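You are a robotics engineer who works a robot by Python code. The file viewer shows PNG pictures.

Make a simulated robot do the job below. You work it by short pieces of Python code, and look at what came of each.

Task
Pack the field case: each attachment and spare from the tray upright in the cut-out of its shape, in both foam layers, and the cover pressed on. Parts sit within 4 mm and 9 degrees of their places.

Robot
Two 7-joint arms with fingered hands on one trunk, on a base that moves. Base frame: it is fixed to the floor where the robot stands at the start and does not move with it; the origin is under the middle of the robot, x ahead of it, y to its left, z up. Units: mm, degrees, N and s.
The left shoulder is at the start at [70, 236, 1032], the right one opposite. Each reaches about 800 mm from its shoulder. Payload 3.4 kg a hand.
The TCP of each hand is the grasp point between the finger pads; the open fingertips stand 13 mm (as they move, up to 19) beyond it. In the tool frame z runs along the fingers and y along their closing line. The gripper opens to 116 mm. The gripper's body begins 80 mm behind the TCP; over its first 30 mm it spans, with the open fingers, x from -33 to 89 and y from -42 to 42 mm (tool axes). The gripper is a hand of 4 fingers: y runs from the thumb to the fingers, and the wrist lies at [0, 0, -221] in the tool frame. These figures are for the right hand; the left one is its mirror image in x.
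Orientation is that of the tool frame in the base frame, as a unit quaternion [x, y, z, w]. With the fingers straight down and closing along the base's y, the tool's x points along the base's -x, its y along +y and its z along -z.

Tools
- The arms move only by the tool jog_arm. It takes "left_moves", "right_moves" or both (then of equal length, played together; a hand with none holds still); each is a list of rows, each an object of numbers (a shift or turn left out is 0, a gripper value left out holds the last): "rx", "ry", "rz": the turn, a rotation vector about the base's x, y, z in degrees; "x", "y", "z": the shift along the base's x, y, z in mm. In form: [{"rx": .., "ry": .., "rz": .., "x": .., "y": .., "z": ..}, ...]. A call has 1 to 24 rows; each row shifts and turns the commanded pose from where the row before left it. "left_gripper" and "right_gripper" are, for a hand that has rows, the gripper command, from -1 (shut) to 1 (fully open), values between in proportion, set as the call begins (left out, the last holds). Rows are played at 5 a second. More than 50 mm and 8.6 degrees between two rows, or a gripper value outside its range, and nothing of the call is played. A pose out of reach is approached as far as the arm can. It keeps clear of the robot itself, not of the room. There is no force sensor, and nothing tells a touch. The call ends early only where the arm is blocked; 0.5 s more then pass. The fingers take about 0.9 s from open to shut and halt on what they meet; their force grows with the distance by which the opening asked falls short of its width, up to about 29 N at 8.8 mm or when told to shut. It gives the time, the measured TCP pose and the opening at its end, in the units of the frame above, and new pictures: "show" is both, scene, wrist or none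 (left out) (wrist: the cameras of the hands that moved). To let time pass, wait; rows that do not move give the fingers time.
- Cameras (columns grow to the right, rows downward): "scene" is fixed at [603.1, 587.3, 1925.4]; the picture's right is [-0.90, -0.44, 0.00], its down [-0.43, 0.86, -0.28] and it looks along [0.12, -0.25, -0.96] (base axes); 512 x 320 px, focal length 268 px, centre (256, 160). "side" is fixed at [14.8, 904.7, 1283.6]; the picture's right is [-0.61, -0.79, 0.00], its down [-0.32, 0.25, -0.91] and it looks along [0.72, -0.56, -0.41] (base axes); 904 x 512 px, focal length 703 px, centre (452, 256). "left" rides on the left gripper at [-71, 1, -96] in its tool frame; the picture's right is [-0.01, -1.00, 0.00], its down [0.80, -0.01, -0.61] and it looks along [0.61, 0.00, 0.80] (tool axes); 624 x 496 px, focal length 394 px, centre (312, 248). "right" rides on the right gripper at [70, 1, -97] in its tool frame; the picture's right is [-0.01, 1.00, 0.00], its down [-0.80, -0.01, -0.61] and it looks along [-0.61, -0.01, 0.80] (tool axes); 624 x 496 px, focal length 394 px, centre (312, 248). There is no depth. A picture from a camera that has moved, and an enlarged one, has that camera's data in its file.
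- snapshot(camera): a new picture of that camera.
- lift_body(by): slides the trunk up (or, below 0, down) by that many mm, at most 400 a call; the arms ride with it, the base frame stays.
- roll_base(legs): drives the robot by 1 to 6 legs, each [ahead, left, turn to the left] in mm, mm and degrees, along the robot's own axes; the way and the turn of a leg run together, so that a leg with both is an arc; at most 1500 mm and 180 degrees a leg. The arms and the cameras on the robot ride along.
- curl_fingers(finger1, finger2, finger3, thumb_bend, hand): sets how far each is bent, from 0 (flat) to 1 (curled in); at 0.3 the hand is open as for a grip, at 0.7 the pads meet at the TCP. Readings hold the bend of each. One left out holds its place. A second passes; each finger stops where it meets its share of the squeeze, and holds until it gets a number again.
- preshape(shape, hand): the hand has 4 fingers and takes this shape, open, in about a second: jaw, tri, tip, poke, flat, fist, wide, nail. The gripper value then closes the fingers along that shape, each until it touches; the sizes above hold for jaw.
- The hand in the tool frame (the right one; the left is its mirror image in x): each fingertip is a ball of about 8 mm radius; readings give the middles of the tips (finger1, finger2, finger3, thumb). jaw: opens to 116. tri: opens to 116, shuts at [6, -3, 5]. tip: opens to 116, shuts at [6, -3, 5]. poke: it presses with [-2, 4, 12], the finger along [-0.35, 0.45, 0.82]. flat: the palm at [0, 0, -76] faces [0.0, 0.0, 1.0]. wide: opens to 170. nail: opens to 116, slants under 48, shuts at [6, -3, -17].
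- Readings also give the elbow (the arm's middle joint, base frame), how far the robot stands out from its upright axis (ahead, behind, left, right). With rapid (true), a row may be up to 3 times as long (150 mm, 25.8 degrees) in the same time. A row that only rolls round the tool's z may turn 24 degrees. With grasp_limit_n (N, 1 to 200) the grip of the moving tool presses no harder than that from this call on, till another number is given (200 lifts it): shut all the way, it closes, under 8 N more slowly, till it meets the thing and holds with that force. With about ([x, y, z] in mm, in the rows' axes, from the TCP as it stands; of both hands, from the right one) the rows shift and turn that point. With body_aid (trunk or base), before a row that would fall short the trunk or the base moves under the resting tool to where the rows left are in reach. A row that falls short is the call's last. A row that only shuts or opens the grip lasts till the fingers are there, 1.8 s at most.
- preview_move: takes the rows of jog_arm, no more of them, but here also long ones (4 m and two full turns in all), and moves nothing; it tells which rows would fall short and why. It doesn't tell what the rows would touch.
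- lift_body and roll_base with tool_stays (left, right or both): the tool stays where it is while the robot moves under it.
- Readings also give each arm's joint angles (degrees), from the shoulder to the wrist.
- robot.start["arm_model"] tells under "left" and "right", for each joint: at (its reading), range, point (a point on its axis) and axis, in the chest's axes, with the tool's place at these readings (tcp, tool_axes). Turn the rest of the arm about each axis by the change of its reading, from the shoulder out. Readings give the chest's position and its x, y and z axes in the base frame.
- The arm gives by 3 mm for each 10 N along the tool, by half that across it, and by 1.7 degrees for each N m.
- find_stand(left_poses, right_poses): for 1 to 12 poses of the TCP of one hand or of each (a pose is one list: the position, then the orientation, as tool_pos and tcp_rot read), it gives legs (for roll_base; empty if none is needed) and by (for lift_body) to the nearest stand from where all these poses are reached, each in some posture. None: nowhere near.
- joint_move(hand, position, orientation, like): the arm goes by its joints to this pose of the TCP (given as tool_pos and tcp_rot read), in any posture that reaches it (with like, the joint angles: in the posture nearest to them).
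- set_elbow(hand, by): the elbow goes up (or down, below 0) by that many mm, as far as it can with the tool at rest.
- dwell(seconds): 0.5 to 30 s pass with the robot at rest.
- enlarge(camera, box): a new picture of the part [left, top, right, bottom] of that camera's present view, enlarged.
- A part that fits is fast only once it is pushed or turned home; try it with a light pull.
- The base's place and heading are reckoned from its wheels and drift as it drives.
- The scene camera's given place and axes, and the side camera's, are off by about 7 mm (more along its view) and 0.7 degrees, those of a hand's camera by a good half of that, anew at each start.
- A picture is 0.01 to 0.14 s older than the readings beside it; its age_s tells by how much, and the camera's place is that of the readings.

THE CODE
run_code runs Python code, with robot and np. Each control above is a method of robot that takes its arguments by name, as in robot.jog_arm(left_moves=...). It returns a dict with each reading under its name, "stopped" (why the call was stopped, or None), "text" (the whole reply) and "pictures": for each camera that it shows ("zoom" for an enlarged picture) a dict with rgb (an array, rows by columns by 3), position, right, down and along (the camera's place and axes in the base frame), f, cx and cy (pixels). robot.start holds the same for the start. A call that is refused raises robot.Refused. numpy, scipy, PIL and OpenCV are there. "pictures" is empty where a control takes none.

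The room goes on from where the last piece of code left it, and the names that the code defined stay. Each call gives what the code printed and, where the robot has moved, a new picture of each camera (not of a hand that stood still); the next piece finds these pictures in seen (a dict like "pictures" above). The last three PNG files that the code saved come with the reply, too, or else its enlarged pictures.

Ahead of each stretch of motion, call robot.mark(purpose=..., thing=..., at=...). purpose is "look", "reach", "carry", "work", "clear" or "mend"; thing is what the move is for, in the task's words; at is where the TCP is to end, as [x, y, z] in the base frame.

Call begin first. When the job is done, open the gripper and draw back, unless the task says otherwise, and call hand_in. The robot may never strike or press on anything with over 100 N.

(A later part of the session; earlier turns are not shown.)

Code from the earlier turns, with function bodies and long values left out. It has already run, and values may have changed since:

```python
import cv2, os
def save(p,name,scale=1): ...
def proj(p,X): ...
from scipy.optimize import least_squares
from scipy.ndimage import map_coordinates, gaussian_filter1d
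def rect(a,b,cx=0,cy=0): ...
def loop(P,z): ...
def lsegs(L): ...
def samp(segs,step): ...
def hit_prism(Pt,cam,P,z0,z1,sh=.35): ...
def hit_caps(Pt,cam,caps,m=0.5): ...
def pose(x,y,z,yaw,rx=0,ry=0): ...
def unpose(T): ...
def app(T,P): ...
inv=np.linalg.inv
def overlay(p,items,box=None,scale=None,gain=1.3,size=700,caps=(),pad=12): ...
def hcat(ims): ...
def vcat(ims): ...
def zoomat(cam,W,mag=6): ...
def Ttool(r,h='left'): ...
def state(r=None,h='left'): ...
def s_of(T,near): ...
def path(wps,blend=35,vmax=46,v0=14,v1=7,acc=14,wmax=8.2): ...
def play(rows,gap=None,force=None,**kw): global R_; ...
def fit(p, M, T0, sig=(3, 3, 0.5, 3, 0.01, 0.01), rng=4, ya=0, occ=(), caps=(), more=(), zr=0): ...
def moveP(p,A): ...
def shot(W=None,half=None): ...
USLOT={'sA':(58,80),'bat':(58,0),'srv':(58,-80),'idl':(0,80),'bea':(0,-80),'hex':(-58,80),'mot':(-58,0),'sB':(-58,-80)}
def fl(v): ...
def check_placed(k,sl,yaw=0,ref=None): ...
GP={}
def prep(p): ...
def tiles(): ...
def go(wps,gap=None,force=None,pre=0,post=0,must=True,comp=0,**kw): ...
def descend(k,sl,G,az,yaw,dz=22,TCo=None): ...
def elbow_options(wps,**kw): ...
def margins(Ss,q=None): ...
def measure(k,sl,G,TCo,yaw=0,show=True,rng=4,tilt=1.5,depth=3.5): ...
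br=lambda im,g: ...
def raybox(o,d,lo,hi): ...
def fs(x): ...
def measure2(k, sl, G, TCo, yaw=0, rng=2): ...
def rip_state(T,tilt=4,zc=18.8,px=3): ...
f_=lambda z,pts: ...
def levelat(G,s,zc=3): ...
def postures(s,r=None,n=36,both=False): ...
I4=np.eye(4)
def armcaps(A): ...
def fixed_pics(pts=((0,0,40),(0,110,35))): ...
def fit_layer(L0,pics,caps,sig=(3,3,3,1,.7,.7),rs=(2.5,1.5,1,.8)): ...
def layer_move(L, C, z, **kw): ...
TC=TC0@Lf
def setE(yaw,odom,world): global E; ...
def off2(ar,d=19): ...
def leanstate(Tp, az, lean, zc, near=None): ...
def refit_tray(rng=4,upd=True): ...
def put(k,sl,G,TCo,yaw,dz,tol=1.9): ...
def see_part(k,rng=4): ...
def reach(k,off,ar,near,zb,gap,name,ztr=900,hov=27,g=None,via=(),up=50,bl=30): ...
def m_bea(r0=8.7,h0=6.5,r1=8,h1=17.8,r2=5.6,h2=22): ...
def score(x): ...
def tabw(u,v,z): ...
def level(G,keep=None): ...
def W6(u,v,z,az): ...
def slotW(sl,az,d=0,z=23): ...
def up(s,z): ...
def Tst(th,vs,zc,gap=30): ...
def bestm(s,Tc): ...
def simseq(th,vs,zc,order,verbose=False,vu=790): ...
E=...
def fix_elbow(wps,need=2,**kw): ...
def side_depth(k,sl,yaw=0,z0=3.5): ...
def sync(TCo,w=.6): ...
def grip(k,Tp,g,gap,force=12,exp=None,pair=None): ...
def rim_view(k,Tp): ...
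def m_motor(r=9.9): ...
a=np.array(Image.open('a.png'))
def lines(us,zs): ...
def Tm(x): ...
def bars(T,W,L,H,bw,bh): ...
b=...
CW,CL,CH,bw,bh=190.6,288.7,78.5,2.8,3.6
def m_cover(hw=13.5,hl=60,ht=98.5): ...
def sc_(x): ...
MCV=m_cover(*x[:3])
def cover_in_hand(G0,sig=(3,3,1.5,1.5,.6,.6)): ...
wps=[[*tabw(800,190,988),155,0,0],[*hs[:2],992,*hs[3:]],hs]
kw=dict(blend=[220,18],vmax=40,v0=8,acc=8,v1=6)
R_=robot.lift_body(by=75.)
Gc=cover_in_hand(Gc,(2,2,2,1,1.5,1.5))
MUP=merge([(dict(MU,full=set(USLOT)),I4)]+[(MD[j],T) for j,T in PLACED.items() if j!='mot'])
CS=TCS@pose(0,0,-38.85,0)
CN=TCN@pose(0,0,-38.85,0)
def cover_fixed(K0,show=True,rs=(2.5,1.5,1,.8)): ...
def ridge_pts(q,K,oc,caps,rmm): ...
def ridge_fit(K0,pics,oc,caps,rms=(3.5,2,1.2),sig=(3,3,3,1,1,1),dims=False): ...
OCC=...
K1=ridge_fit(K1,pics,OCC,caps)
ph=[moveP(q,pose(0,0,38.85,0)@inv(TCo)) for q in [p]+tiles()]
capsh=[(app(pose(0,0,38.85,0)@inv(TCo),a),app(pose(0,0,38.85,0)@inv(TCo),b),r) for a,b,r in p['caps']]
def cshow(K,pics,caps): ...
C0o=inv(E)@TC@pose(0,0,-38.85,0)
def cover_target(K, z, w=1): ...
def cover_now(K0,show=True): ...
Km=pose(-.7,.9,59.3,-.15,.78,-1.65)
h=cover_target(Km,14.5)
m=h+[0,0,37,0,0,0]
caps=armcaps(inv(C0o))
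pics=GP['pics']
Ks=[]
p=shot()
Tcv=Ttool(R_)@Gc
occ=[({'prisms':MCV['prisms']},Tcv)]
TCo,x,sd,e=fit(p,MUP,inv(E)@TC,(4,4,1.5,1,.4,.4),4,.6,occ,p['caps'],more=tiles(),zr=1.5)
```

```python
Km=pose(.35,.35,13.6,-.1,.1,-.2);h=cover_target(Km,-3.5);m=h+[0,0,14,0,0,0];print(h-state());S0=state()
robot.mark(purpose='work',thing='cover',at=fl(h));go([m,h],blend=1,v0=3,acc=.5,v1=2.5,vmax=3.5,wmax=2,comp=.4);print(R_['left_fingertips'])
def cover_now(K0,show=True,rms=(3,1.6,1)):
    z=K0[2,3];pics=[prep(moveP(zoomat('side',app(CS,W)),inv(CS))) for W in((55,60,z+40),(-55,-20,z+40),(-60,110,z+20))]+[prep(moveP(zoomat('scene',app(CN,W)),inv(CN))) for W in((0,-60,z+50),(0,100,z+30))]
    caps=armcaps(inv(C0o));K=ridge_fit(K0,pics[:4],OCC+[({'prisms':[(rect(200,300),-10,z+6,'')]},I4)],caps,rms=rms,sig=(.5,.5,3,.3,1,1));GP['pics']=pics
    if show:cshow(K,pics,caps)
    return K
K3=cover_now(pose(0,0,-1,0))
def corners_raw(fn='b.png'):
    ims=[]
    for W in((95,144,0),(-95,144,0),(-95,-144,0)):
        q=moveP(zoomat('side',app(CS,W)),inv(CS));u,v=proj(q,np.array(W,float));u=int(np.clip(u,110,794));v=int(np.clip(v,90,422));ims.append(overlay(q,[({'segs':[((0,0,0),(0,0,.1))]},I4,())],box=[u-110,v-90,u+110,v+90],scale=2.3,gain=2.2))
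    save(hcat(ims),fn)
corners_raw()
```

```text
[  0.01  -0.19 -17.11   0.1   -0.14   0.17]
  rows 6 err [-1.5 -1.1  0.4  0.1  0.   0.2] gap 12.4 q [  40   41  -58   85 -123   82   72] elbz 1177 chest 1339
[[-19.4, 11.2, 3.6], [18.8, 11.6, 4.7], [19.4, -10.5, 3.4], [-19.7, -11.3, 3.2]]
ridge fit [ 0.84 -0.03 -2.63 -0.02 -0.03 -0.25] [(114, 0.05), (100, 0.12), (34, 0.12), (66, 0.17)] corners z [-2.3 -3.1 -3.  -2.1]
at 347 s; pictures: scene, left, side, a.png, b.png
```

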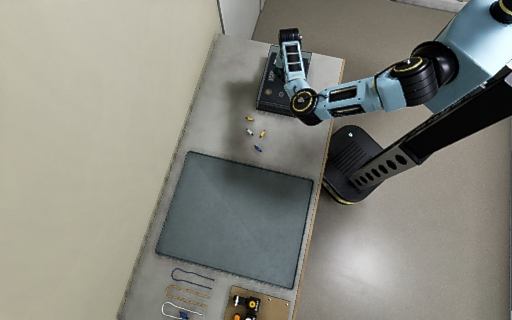

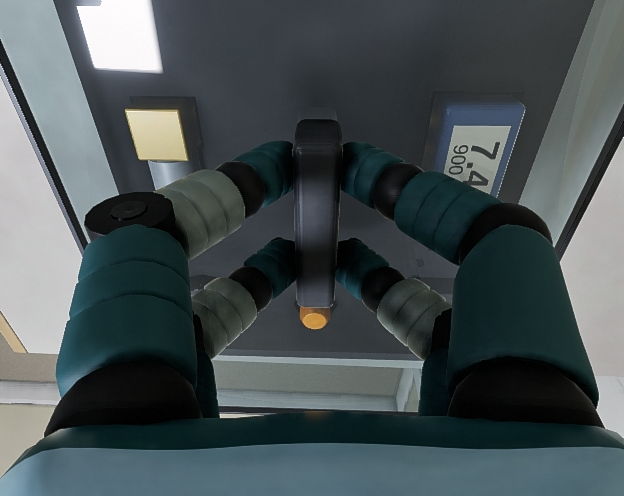

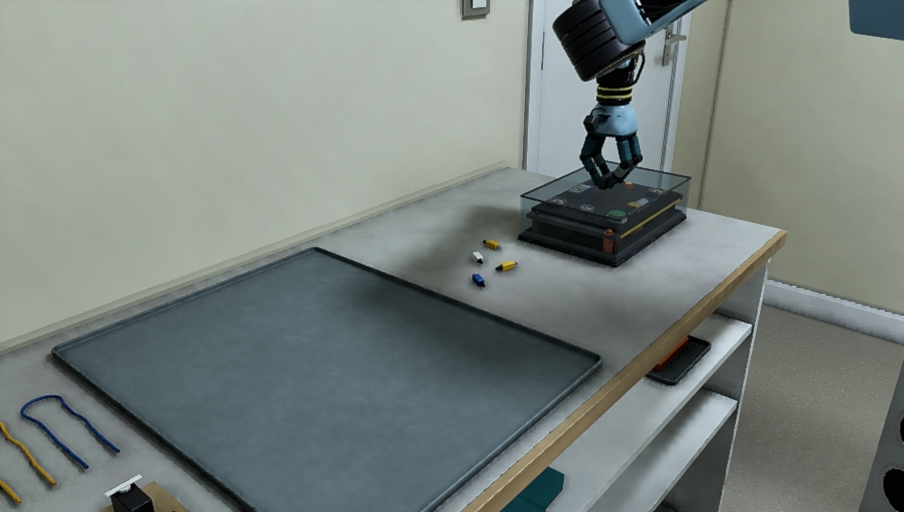

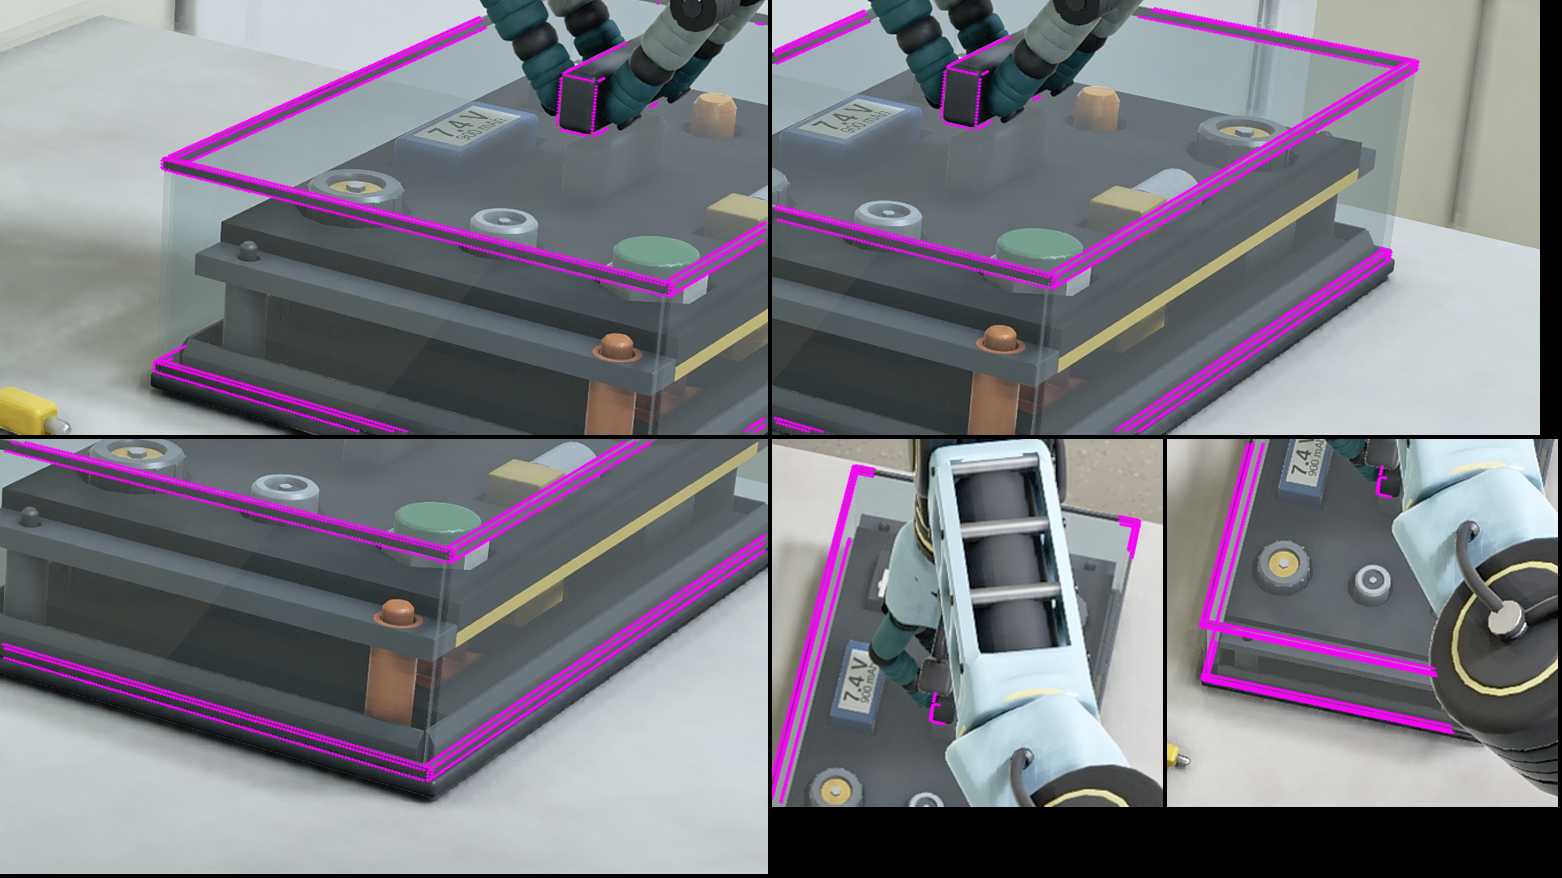

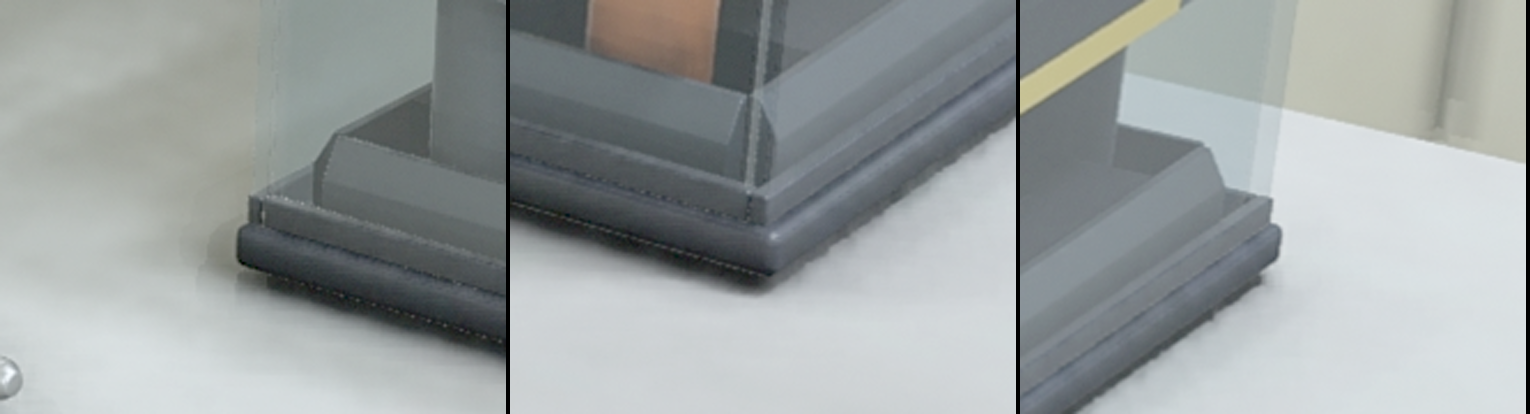

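```python
z0=state()[2];robot.mark(purpose='work',thing='cover',at=fl(state()-[0,0,3,0,0,0]))
r=play([{'z':-2.5}]*4+[{'z':0}]*3);print('went',state()[2]-z0,'of -10',r['left_finger_gap'],r['left_fingertips'],r['stopped'],r['chest position'])
K4=cover_now(K3,rms=(2.5,1.5,1));corners_raw();Gc2=cover_in_hand(Gc,(2,2,3,1,1.5,1.5))
```

```text
went -0.1999999999999318 of -10 13.8 [[-19.4, 11.2, 3.6], [18.8, 11.6, 4.7], [19.2, -11.0, 3.5], [-19.7, -11.3, 3.2]] None [261.9, -80.6, 1340.8]
ridge fit [ 0.8  -0.34 -2.57 -0.02 -0.01 -0.23] [(119, 0.02), (93, 0.15), (35, 0.09), (65, 0.17)] corners z [-2.2 -3.  -2.9 -2.2]
cover in tool [  1.    -1.42 -91.16  90.18  -0.53   1.17] [(370, 0.17), (86, 0.12), (94, 0.14), (74, 0.13)]
at 348 s; pictures: scene, side, a.png, b.png
```

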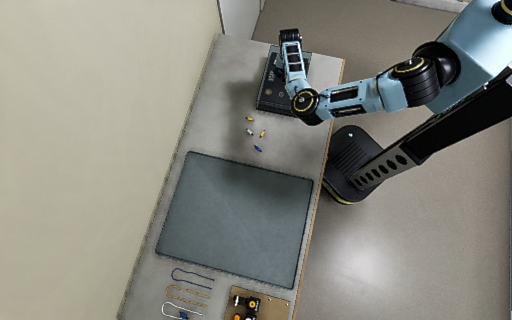

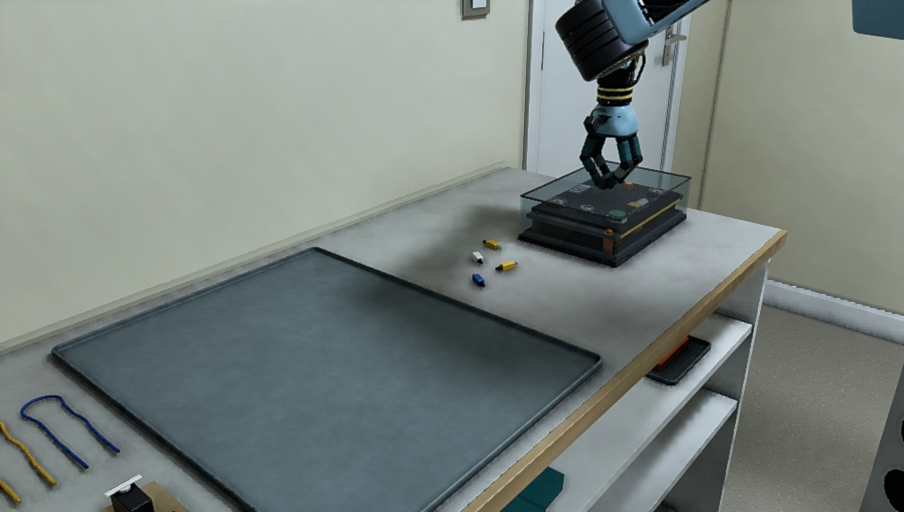

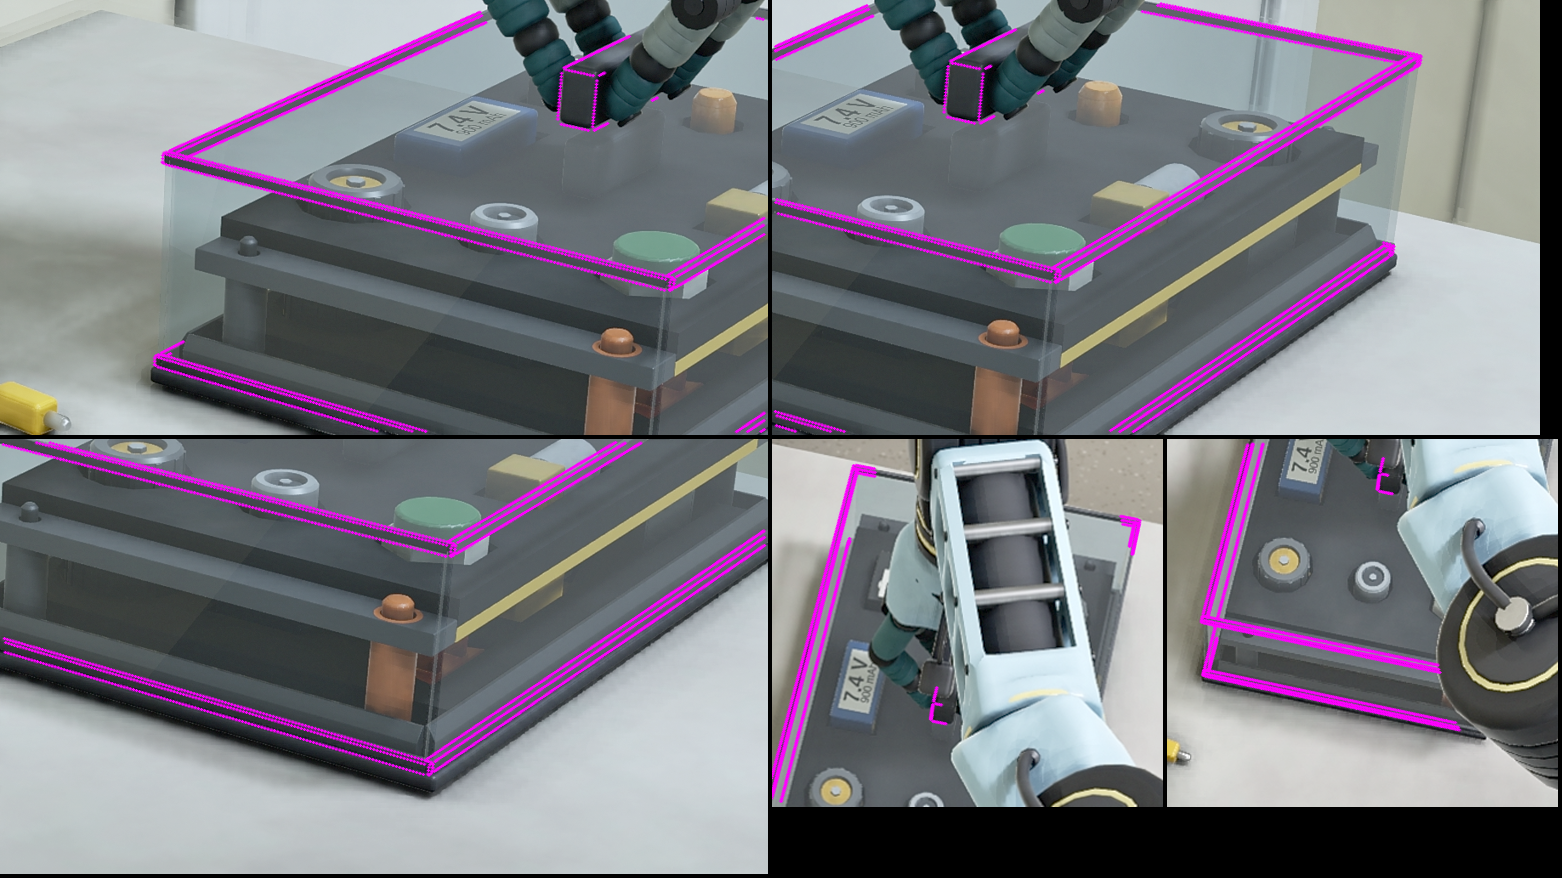

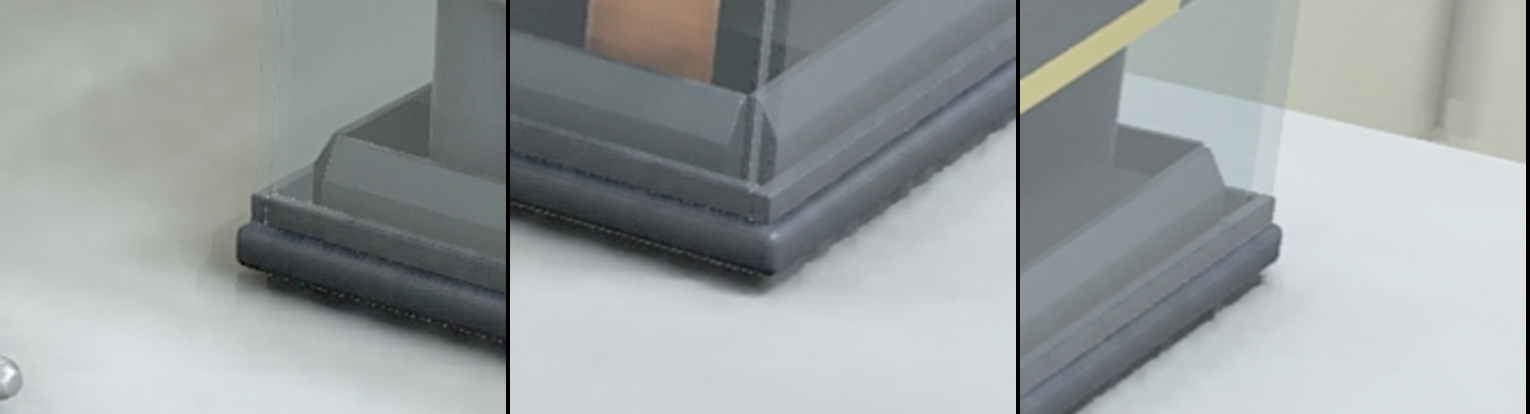

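```python
print(robot.preview_move(left_moves=[{'z':0}])['text']);print(app(Ttool(R_),R_['left_fingertips']).round(1));print(R_['text'][:1500])
```

```text
every row is in reach
left fingertips at the last pose, as now bent (base frame): [[781.0, -49.0, 886.0], [789.0, -86.0, 887.0], [811.0, -81.0, 887.0], [803.0, -44.0, 886.0]]
[[780.8 -49.2 896.4]
 [788.4 -86.6 896. ]
 [810.6 -82.2 896.7]
 [802.7 -44.1 896.3]]
clock: 348.0
left_tool_pos: [795.9, -65.7, 900.1]
left_tcp_rot: [0.778, -0.628, -0.001, 0.015]
left_finger_gap: 13.8
left_shape: tri
left_bend: [0.68, 0.68, 0.68, 0.66]
left_fingertips: [[-19.4, 11.2, 3.6], [18.8, 11.6, 4.7], [19.2, -11.0, 3.5], [-19.7, -11.3, 3.2]]
left_joint angles: [40.2, 40.6, -57.9, 84.1, -123.4, 81.7, 71.8]
left_elbow: [631.3, 186.3, 1178.4]
right_tool_pos: [421.8, -521.0, 1292.2]
right_tcp_rot: [0.495, 0.869, 0.001, 0.002]
right_finger_gap: 115.7
right_shape: jaw
right_bend: [0.3, 0.3, 0.3, 0.3]
right_fingertips: [[19.3, 66.2, 5.5], [-18.5, 65.3, 4.2], [-19.1, -66.8, 5.0], [19.9, -66.1, 5.7]]
right_joint angles: [143.3, 83.3, -109.9, 123.2, 114.2, -113.8, -11.1]
right_elbow: [157.4, -585.7, 1383.7]
left joints allow a turn about the tool's z of: [250.0, -120.0]
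trunk travel left (down, up): [-846.0, 94.0]
robot x, y, heading: [260.5, -82.4, -24.3]
stands out: [540.0, 263.0, 470.0, 573.0]
chest position: [261.9, -80.6, 1340.8]
chest axes: [[0.9102, -0.4141, 0.0005], [0.4141, 0.9102, 0.0013], [-0.001, -0.001, 1.0]]
at 348 s; pictures: scene, side
```

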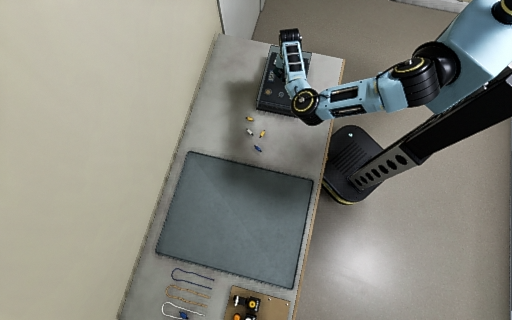

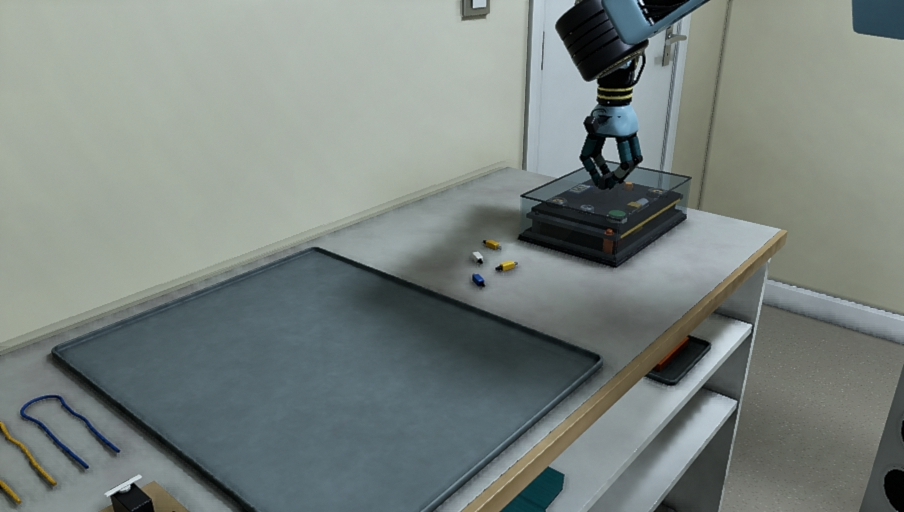

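```python
W=app(CS,[-60,110,20]);za=zoomat('side',W)
robot.mark(purpose='work',thing='cover',at=fl(state()));r=play([{'z':4},{'z':4},{'z':3},{'z':1.4},{'z':1},{'z':0}]);print(state()[2]-z0,r['left_finger_gap'],r['left_fingertips'])
print(robot.preview_move(left_moves=[{'z':0}])['text'])
K5=cover_now(K4,show=False,rms=(3,1.5,1));corners_raw();zb_=zoomat('side',W)
d=np.abs(zb_['rgb'].astype(int)-za['rgb']).sum(2);save(hcat([(255*(zb_['rgb']/255.)**(1/1.7)).astype(np.uint8)[:,100:800],np.dstack([np.clip(d*3,0,255).astype(np.uint8)]*3)[:,100:800]]),'a.png')
```

```text
0.40000000000009095 13.4 [[-19.4, 11.2, 3.6], [18.8, 11.6, 4.7], [19.4, -10.3, 4.2], [-19.7, -11.3, 3.2]]
every row is in reach
left fingertips at the last pose, as now bent (base frame): [[781.0, -49.0, 899.0], [789.0, -86.0, 900.0], [811.0, -81.0, 899.0], [803.0, -44.0, 900.0]]
ridge fit [ 0.8  -0.46 -2.58 -0.03 -0.02 -0.24] [(118, 0.06), (95, 0.15), (36, 0.08), (69, 0.19)] corners z [-2.2 -3.  -2.9 -2.1]
at 349 s; pictures: scene, right, side, b.png, a.png
```

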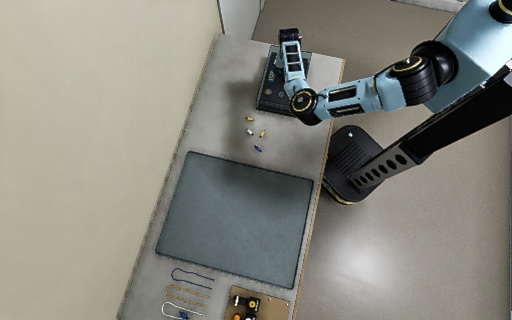

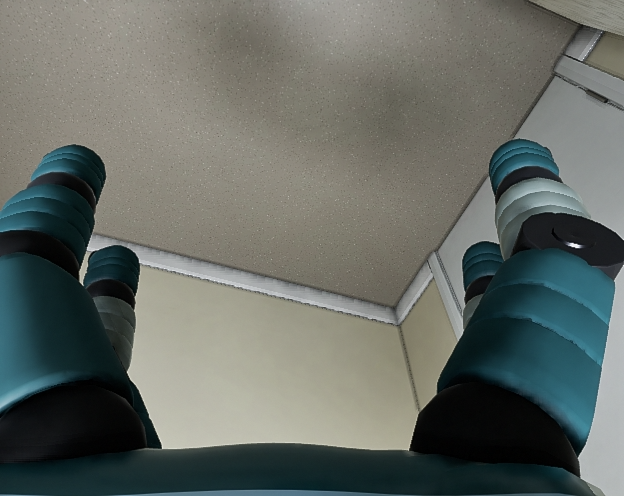

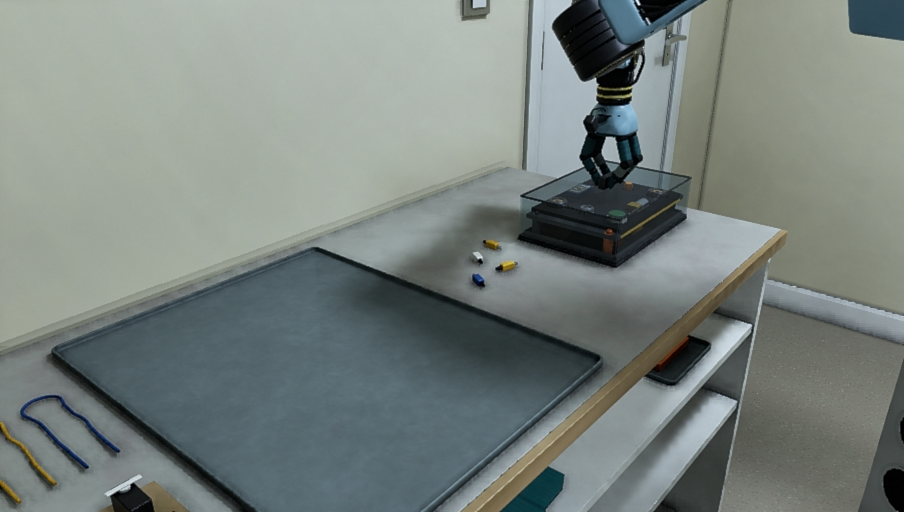

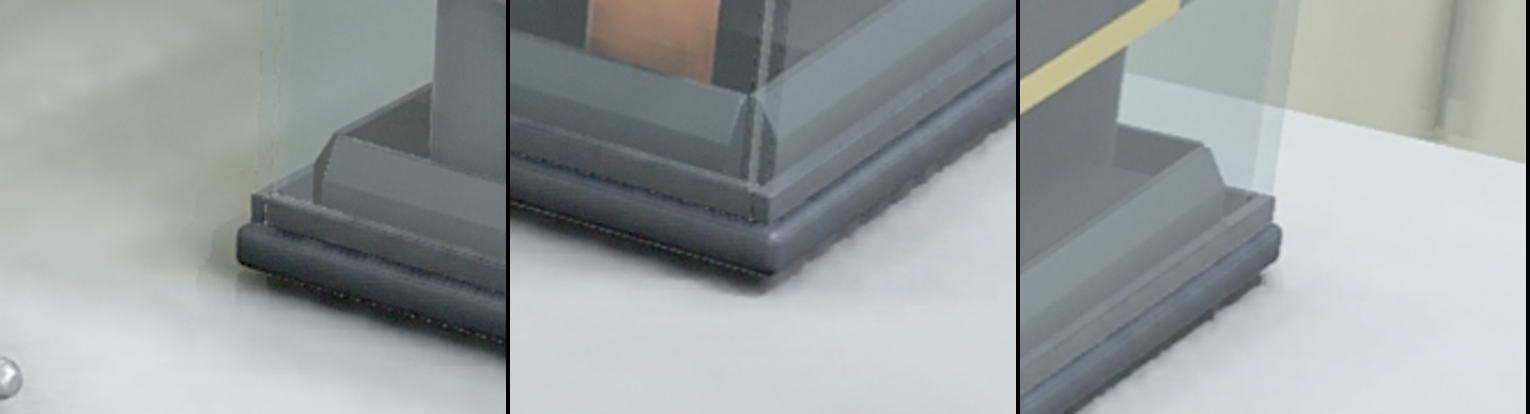

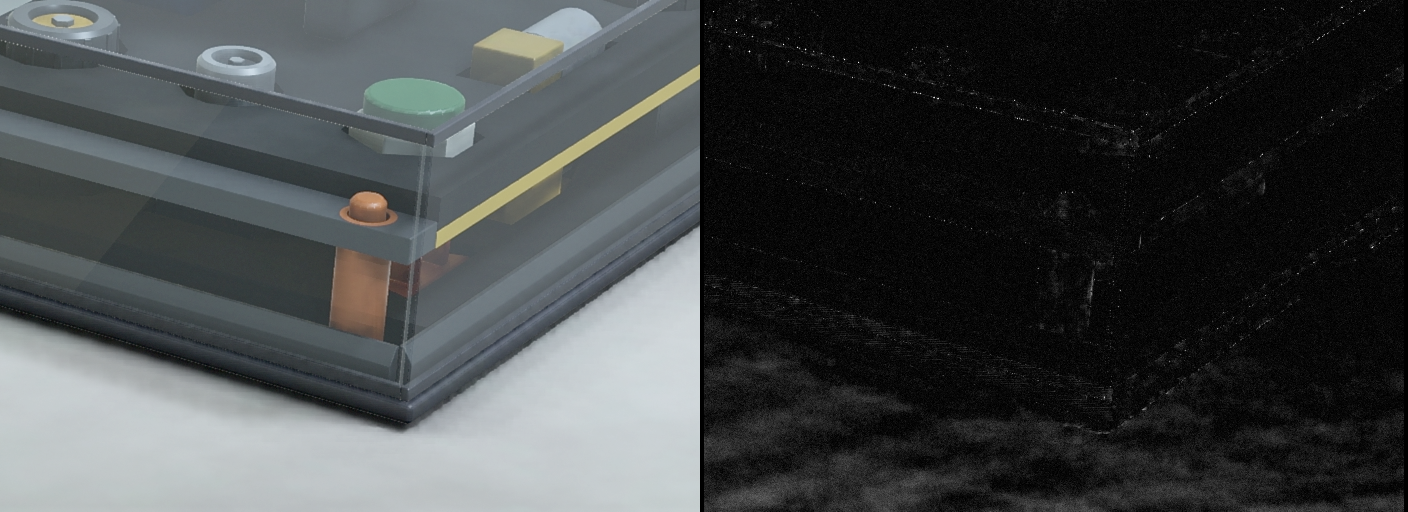

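```python
s0=state();end=np.r_[tabw(720,-60,1040),s0[3],0,0]
robot.mark(purpose='clear',thing='cover',at=fl(end));play([{'z':0}],gap=40,force=200);print(R_['left_finger_gap'])
s0=state();wps=[[*s0[:2],975,*s0[3:]],end];kw=dict(blend=45,v0=10,acc=10,v1=8,vmax=36);fix_elbow(wps,**kw);go(wps,gap=116,**kw)
K6=cover_now(K5,show=False,rms=(2,1.5,1))
ims=[check_placed(j,j) for j in USLOT]
a=zoomat('side',app(CS,[0,0,35]));b=zoomat('scene',app(CN,[0,0,50]));gm=lambda q:(255*(q['rgb']/255.)**(1/1.5)).astype(np.uint8)
save(hcat([gm(a),cv2.resize(gm(b),None,fx=1.6,fy=1.6,interpolation=cv2.INTER_CUBIC)[:,130:690]]),'a.png')
s_=robot.start['pictures'];n_={c:robot.snapshot(camera=c)['pictures'][c]['rgb'] for c in('side','scene')}
save(vcat([hcat([s_['side']['rgb'],n_['side']]),hcat([cv2.resize(s_['scene']['rgb'],None,fx=1.76,fy=1.76),cv2.resize(n_['scene'],None,fx=1.76,fy=1.76)])]),'b.png')
```

```text
40.5
  margins [96. 57. 89. 15. 41. 24. 93.] end [  30.   90.  -46.  129. -100.   78.   77.] rows 11
Traceback (most recent call last):
  File "code185", line 3, in <module>
    s0=state();wps=[[*s0[:2],975,*s0[3:]],end];kw=dict(blend=45,v0=10,acc=10,v1=8,vmax=36);fix_elbow(wps,**kw);go(wps,gap=116,**kw)
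                                                                                           ~~~~~~~~~^^^^^^^^^^
  File "code147", line 3, in fix_elbow
    assert mg.min()>need and len(Ss)<=25 and (Q[-1,1]<88 or TAB.l(app(E,Ss[-1][:3]))[1]>100),'posture'
           ^^^^^^^^^^^^^^^^^^^^^^^^^^^^^^^^^^^^^^^^^^^^^^^^^^^^^^^^^^^^^^^^^^^^^^^^^^^^^^^^^
AssertionError: posture
at 351 s; pictures: scene, left, side
```

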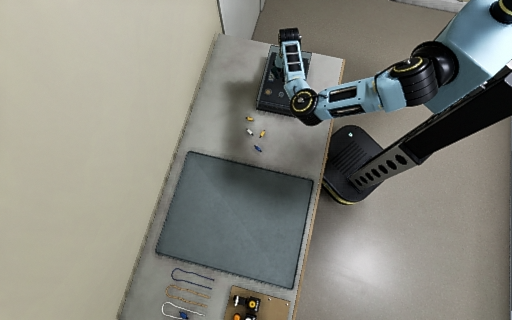

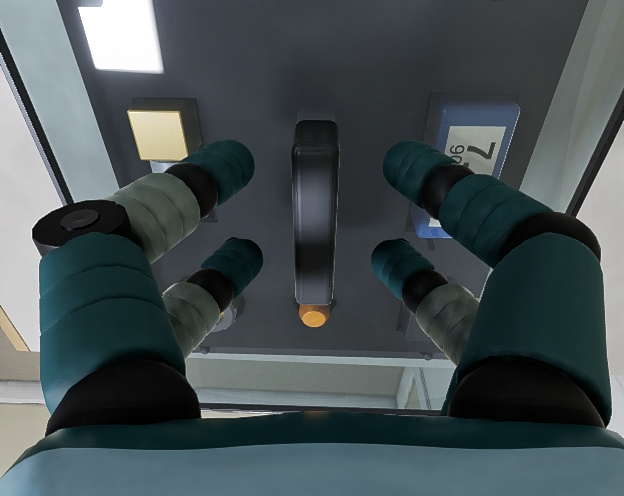

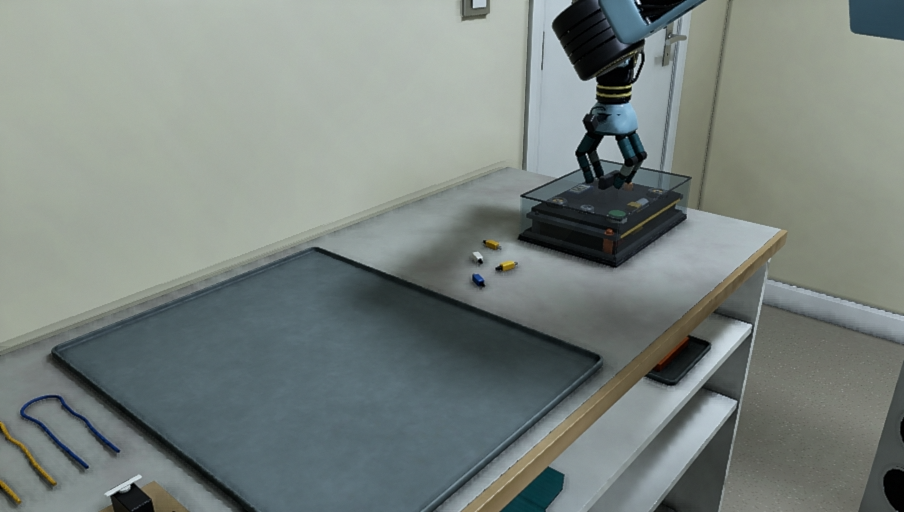

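```python
end=np.r_[tabw(760,-20,1040),s0[3],0,0];wps=[[*s0[:2],975,*s0[3:]],end];print(margins(path([s0]+wps,**kw))[0].round())
robot.mark(purpose='clear',thing='cover',at=fl(end));go(wps,gap=116,**kw)
K6=cover_now(K5,show=False,rms=(2,1.5,1))
ims=[check_placed(j,j) for j in USLOT]
a=zoomat('side',app(CS,[0,0,35]));b=zoomat('scene',app(CN,[0,0,50]));gm=lambda q:(255*(q['rgb']/255.)**(1/1.5)).astype(np.uint8)
save(hcat([gm(a),cv2.resize(gm(b),None,fx=1.6,fy=1.6,interpolation=cv2.INTER_CUBIC)[:,130:690]]),'a.png')
s_=robot.start['pictures'];n_={c:robot.snapshot(camera=c)['pictures'][c]['rgb'] for c in('side','scene')}
save(vcat([hcat([s_['side']['rgb'],n_['side']]),hcat([cv2.resize(s_['scene']['rgb'],None,fx=1.76,fy=1.76),cv2.resize(n_['scene'],None,fx=1.76,fy=1.76)])]),'b.png')
```

```text
[95. 51. 89. 22. 41. 24. 97.]
  rows 11 err [ 0.9 -1.3  1.7  0.2 -0.4  0. ] gap 115.9 q [ 29  96 -46 122 -94  72  66] elbz 1358 chest 1339
ridge fit [ 0.57 -0.47 -2.45 -0.16 -0.06 -0.23] [(120, 0.1), (95, 0.12), (37, 0.12), (40, 0.19)] corners z [-2.2 -3.  -2.7 -1.9]
placed sA [-0.6  -0.28 -0.39 -0.   -0.54 -0.49] [(140, 0.08), (24, 0.66)]
placed bat [0.12 1.43 0.16 0.69 0.46 0.78] [(194, 0.14), (151, 0.2)]
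placed srv [ 0.45 -0.9  -0.74 -0.08  0.29  0.6 ] [(24, 0.04), (20, 0.46)]
placed idl [-1.02 -0.89 -0.9   0.   -0.38 -0.38] [(90, 0.04), (73, 0.54)]
placed bea [ 0.59 -0.53  0.14 -0.    0.32 -0.36] [(32, 0.05), (2, 0.74)]
placed hex [-0.43 -0.38  0.55 -0.12 -0.89 -0.53] [(102, 0.12), (42, 0.52)]
placed mot [-1.52  1.57 -0.34  1.32  0.37 -0.35] [(85, 0.07), (27, 0.52)]
placed sB [-0.62  0.54 -0.08 -0.   -0.5  -0.16] [(141, 0.1), (119, 0.29)]
at 353 s; pictures: scene, left, side, a.png, b.png
```

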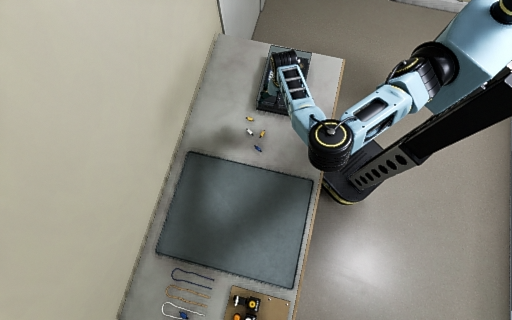

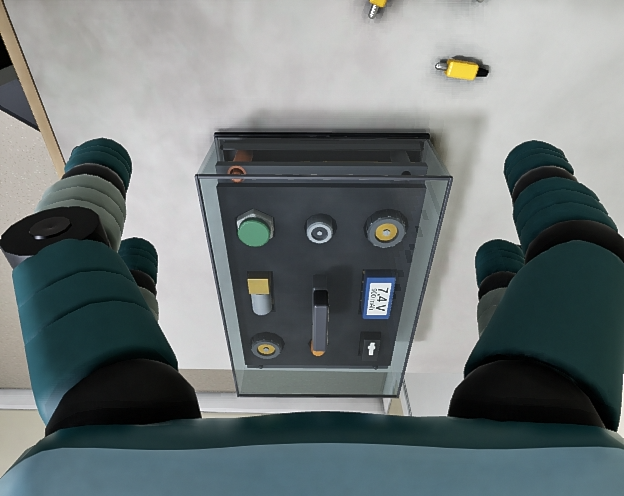

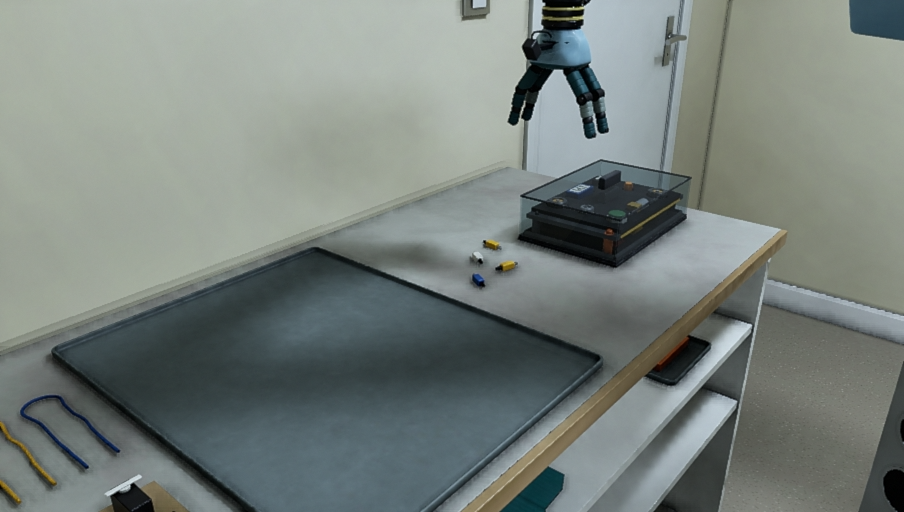

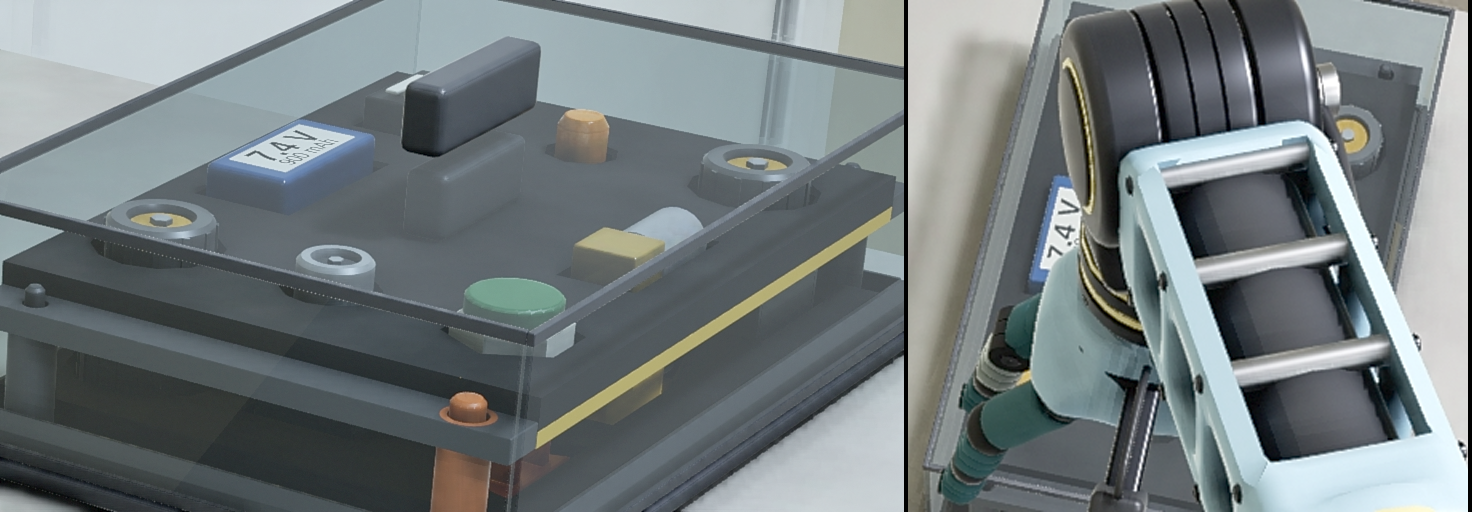

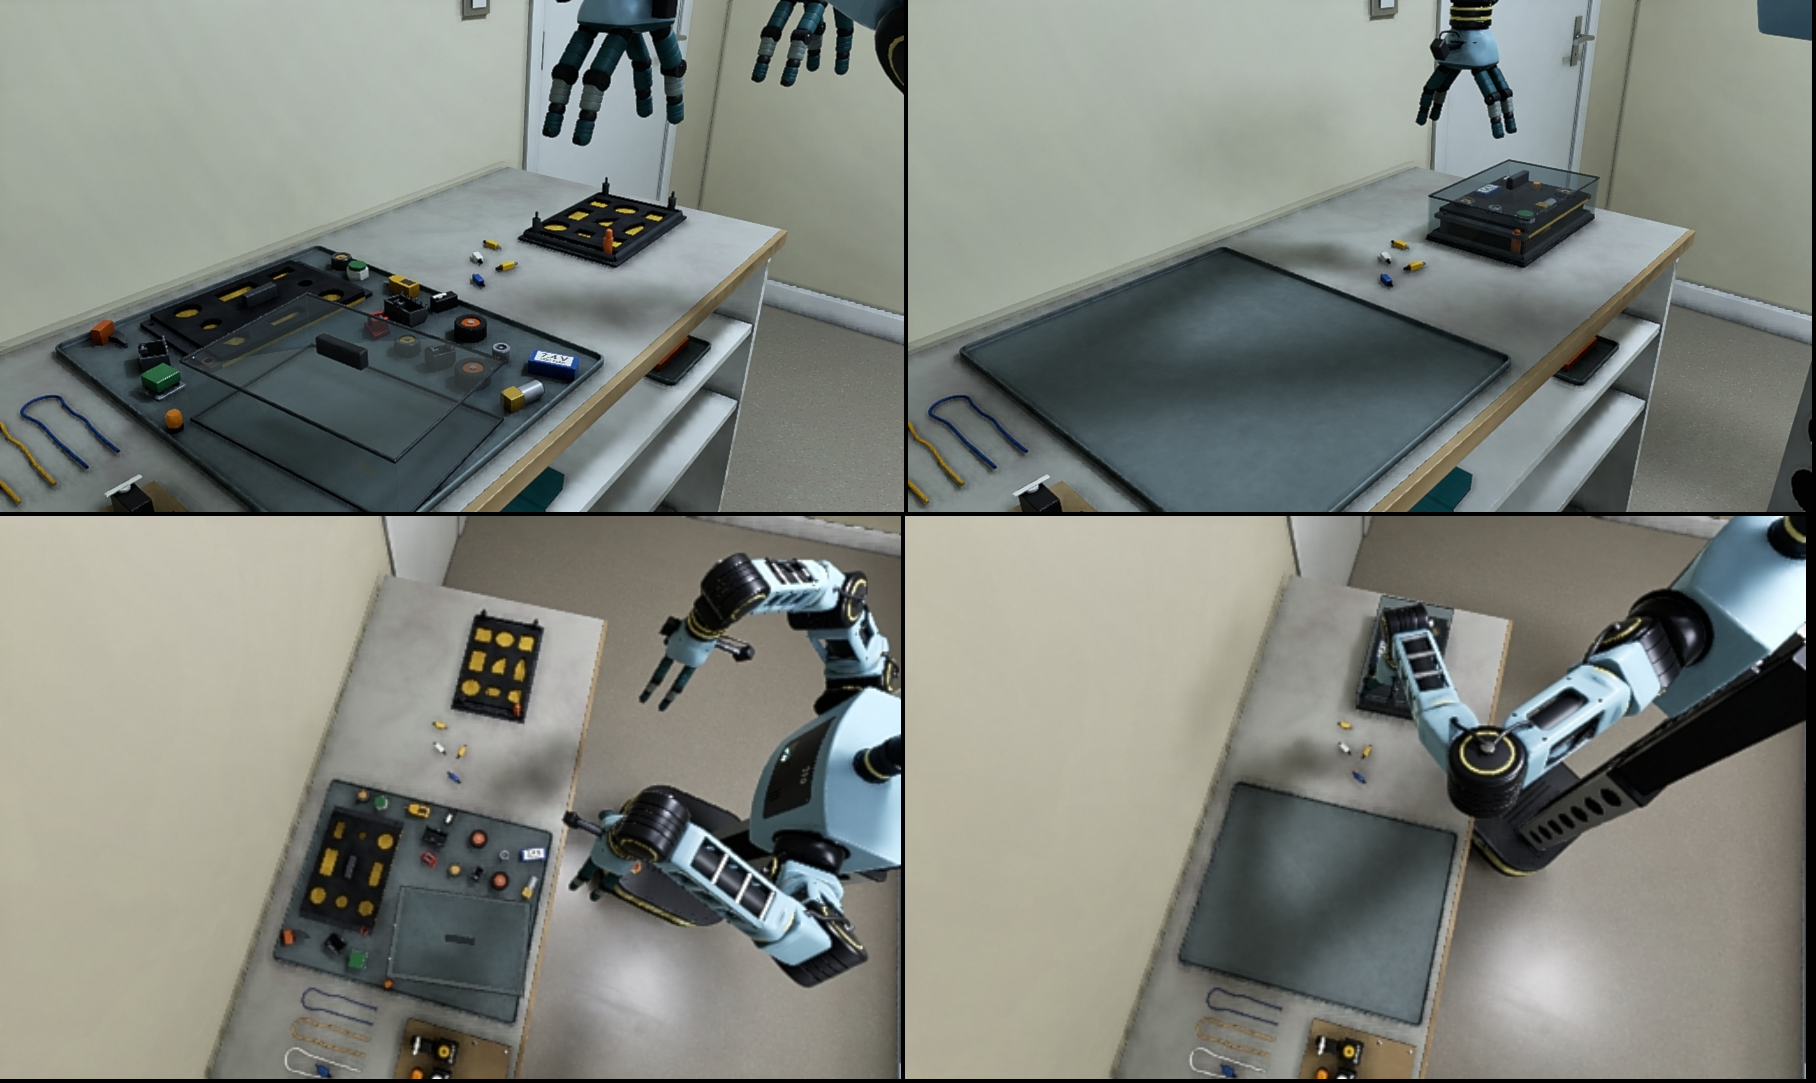

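Request:
hand_in()

```text
Handed in.
```

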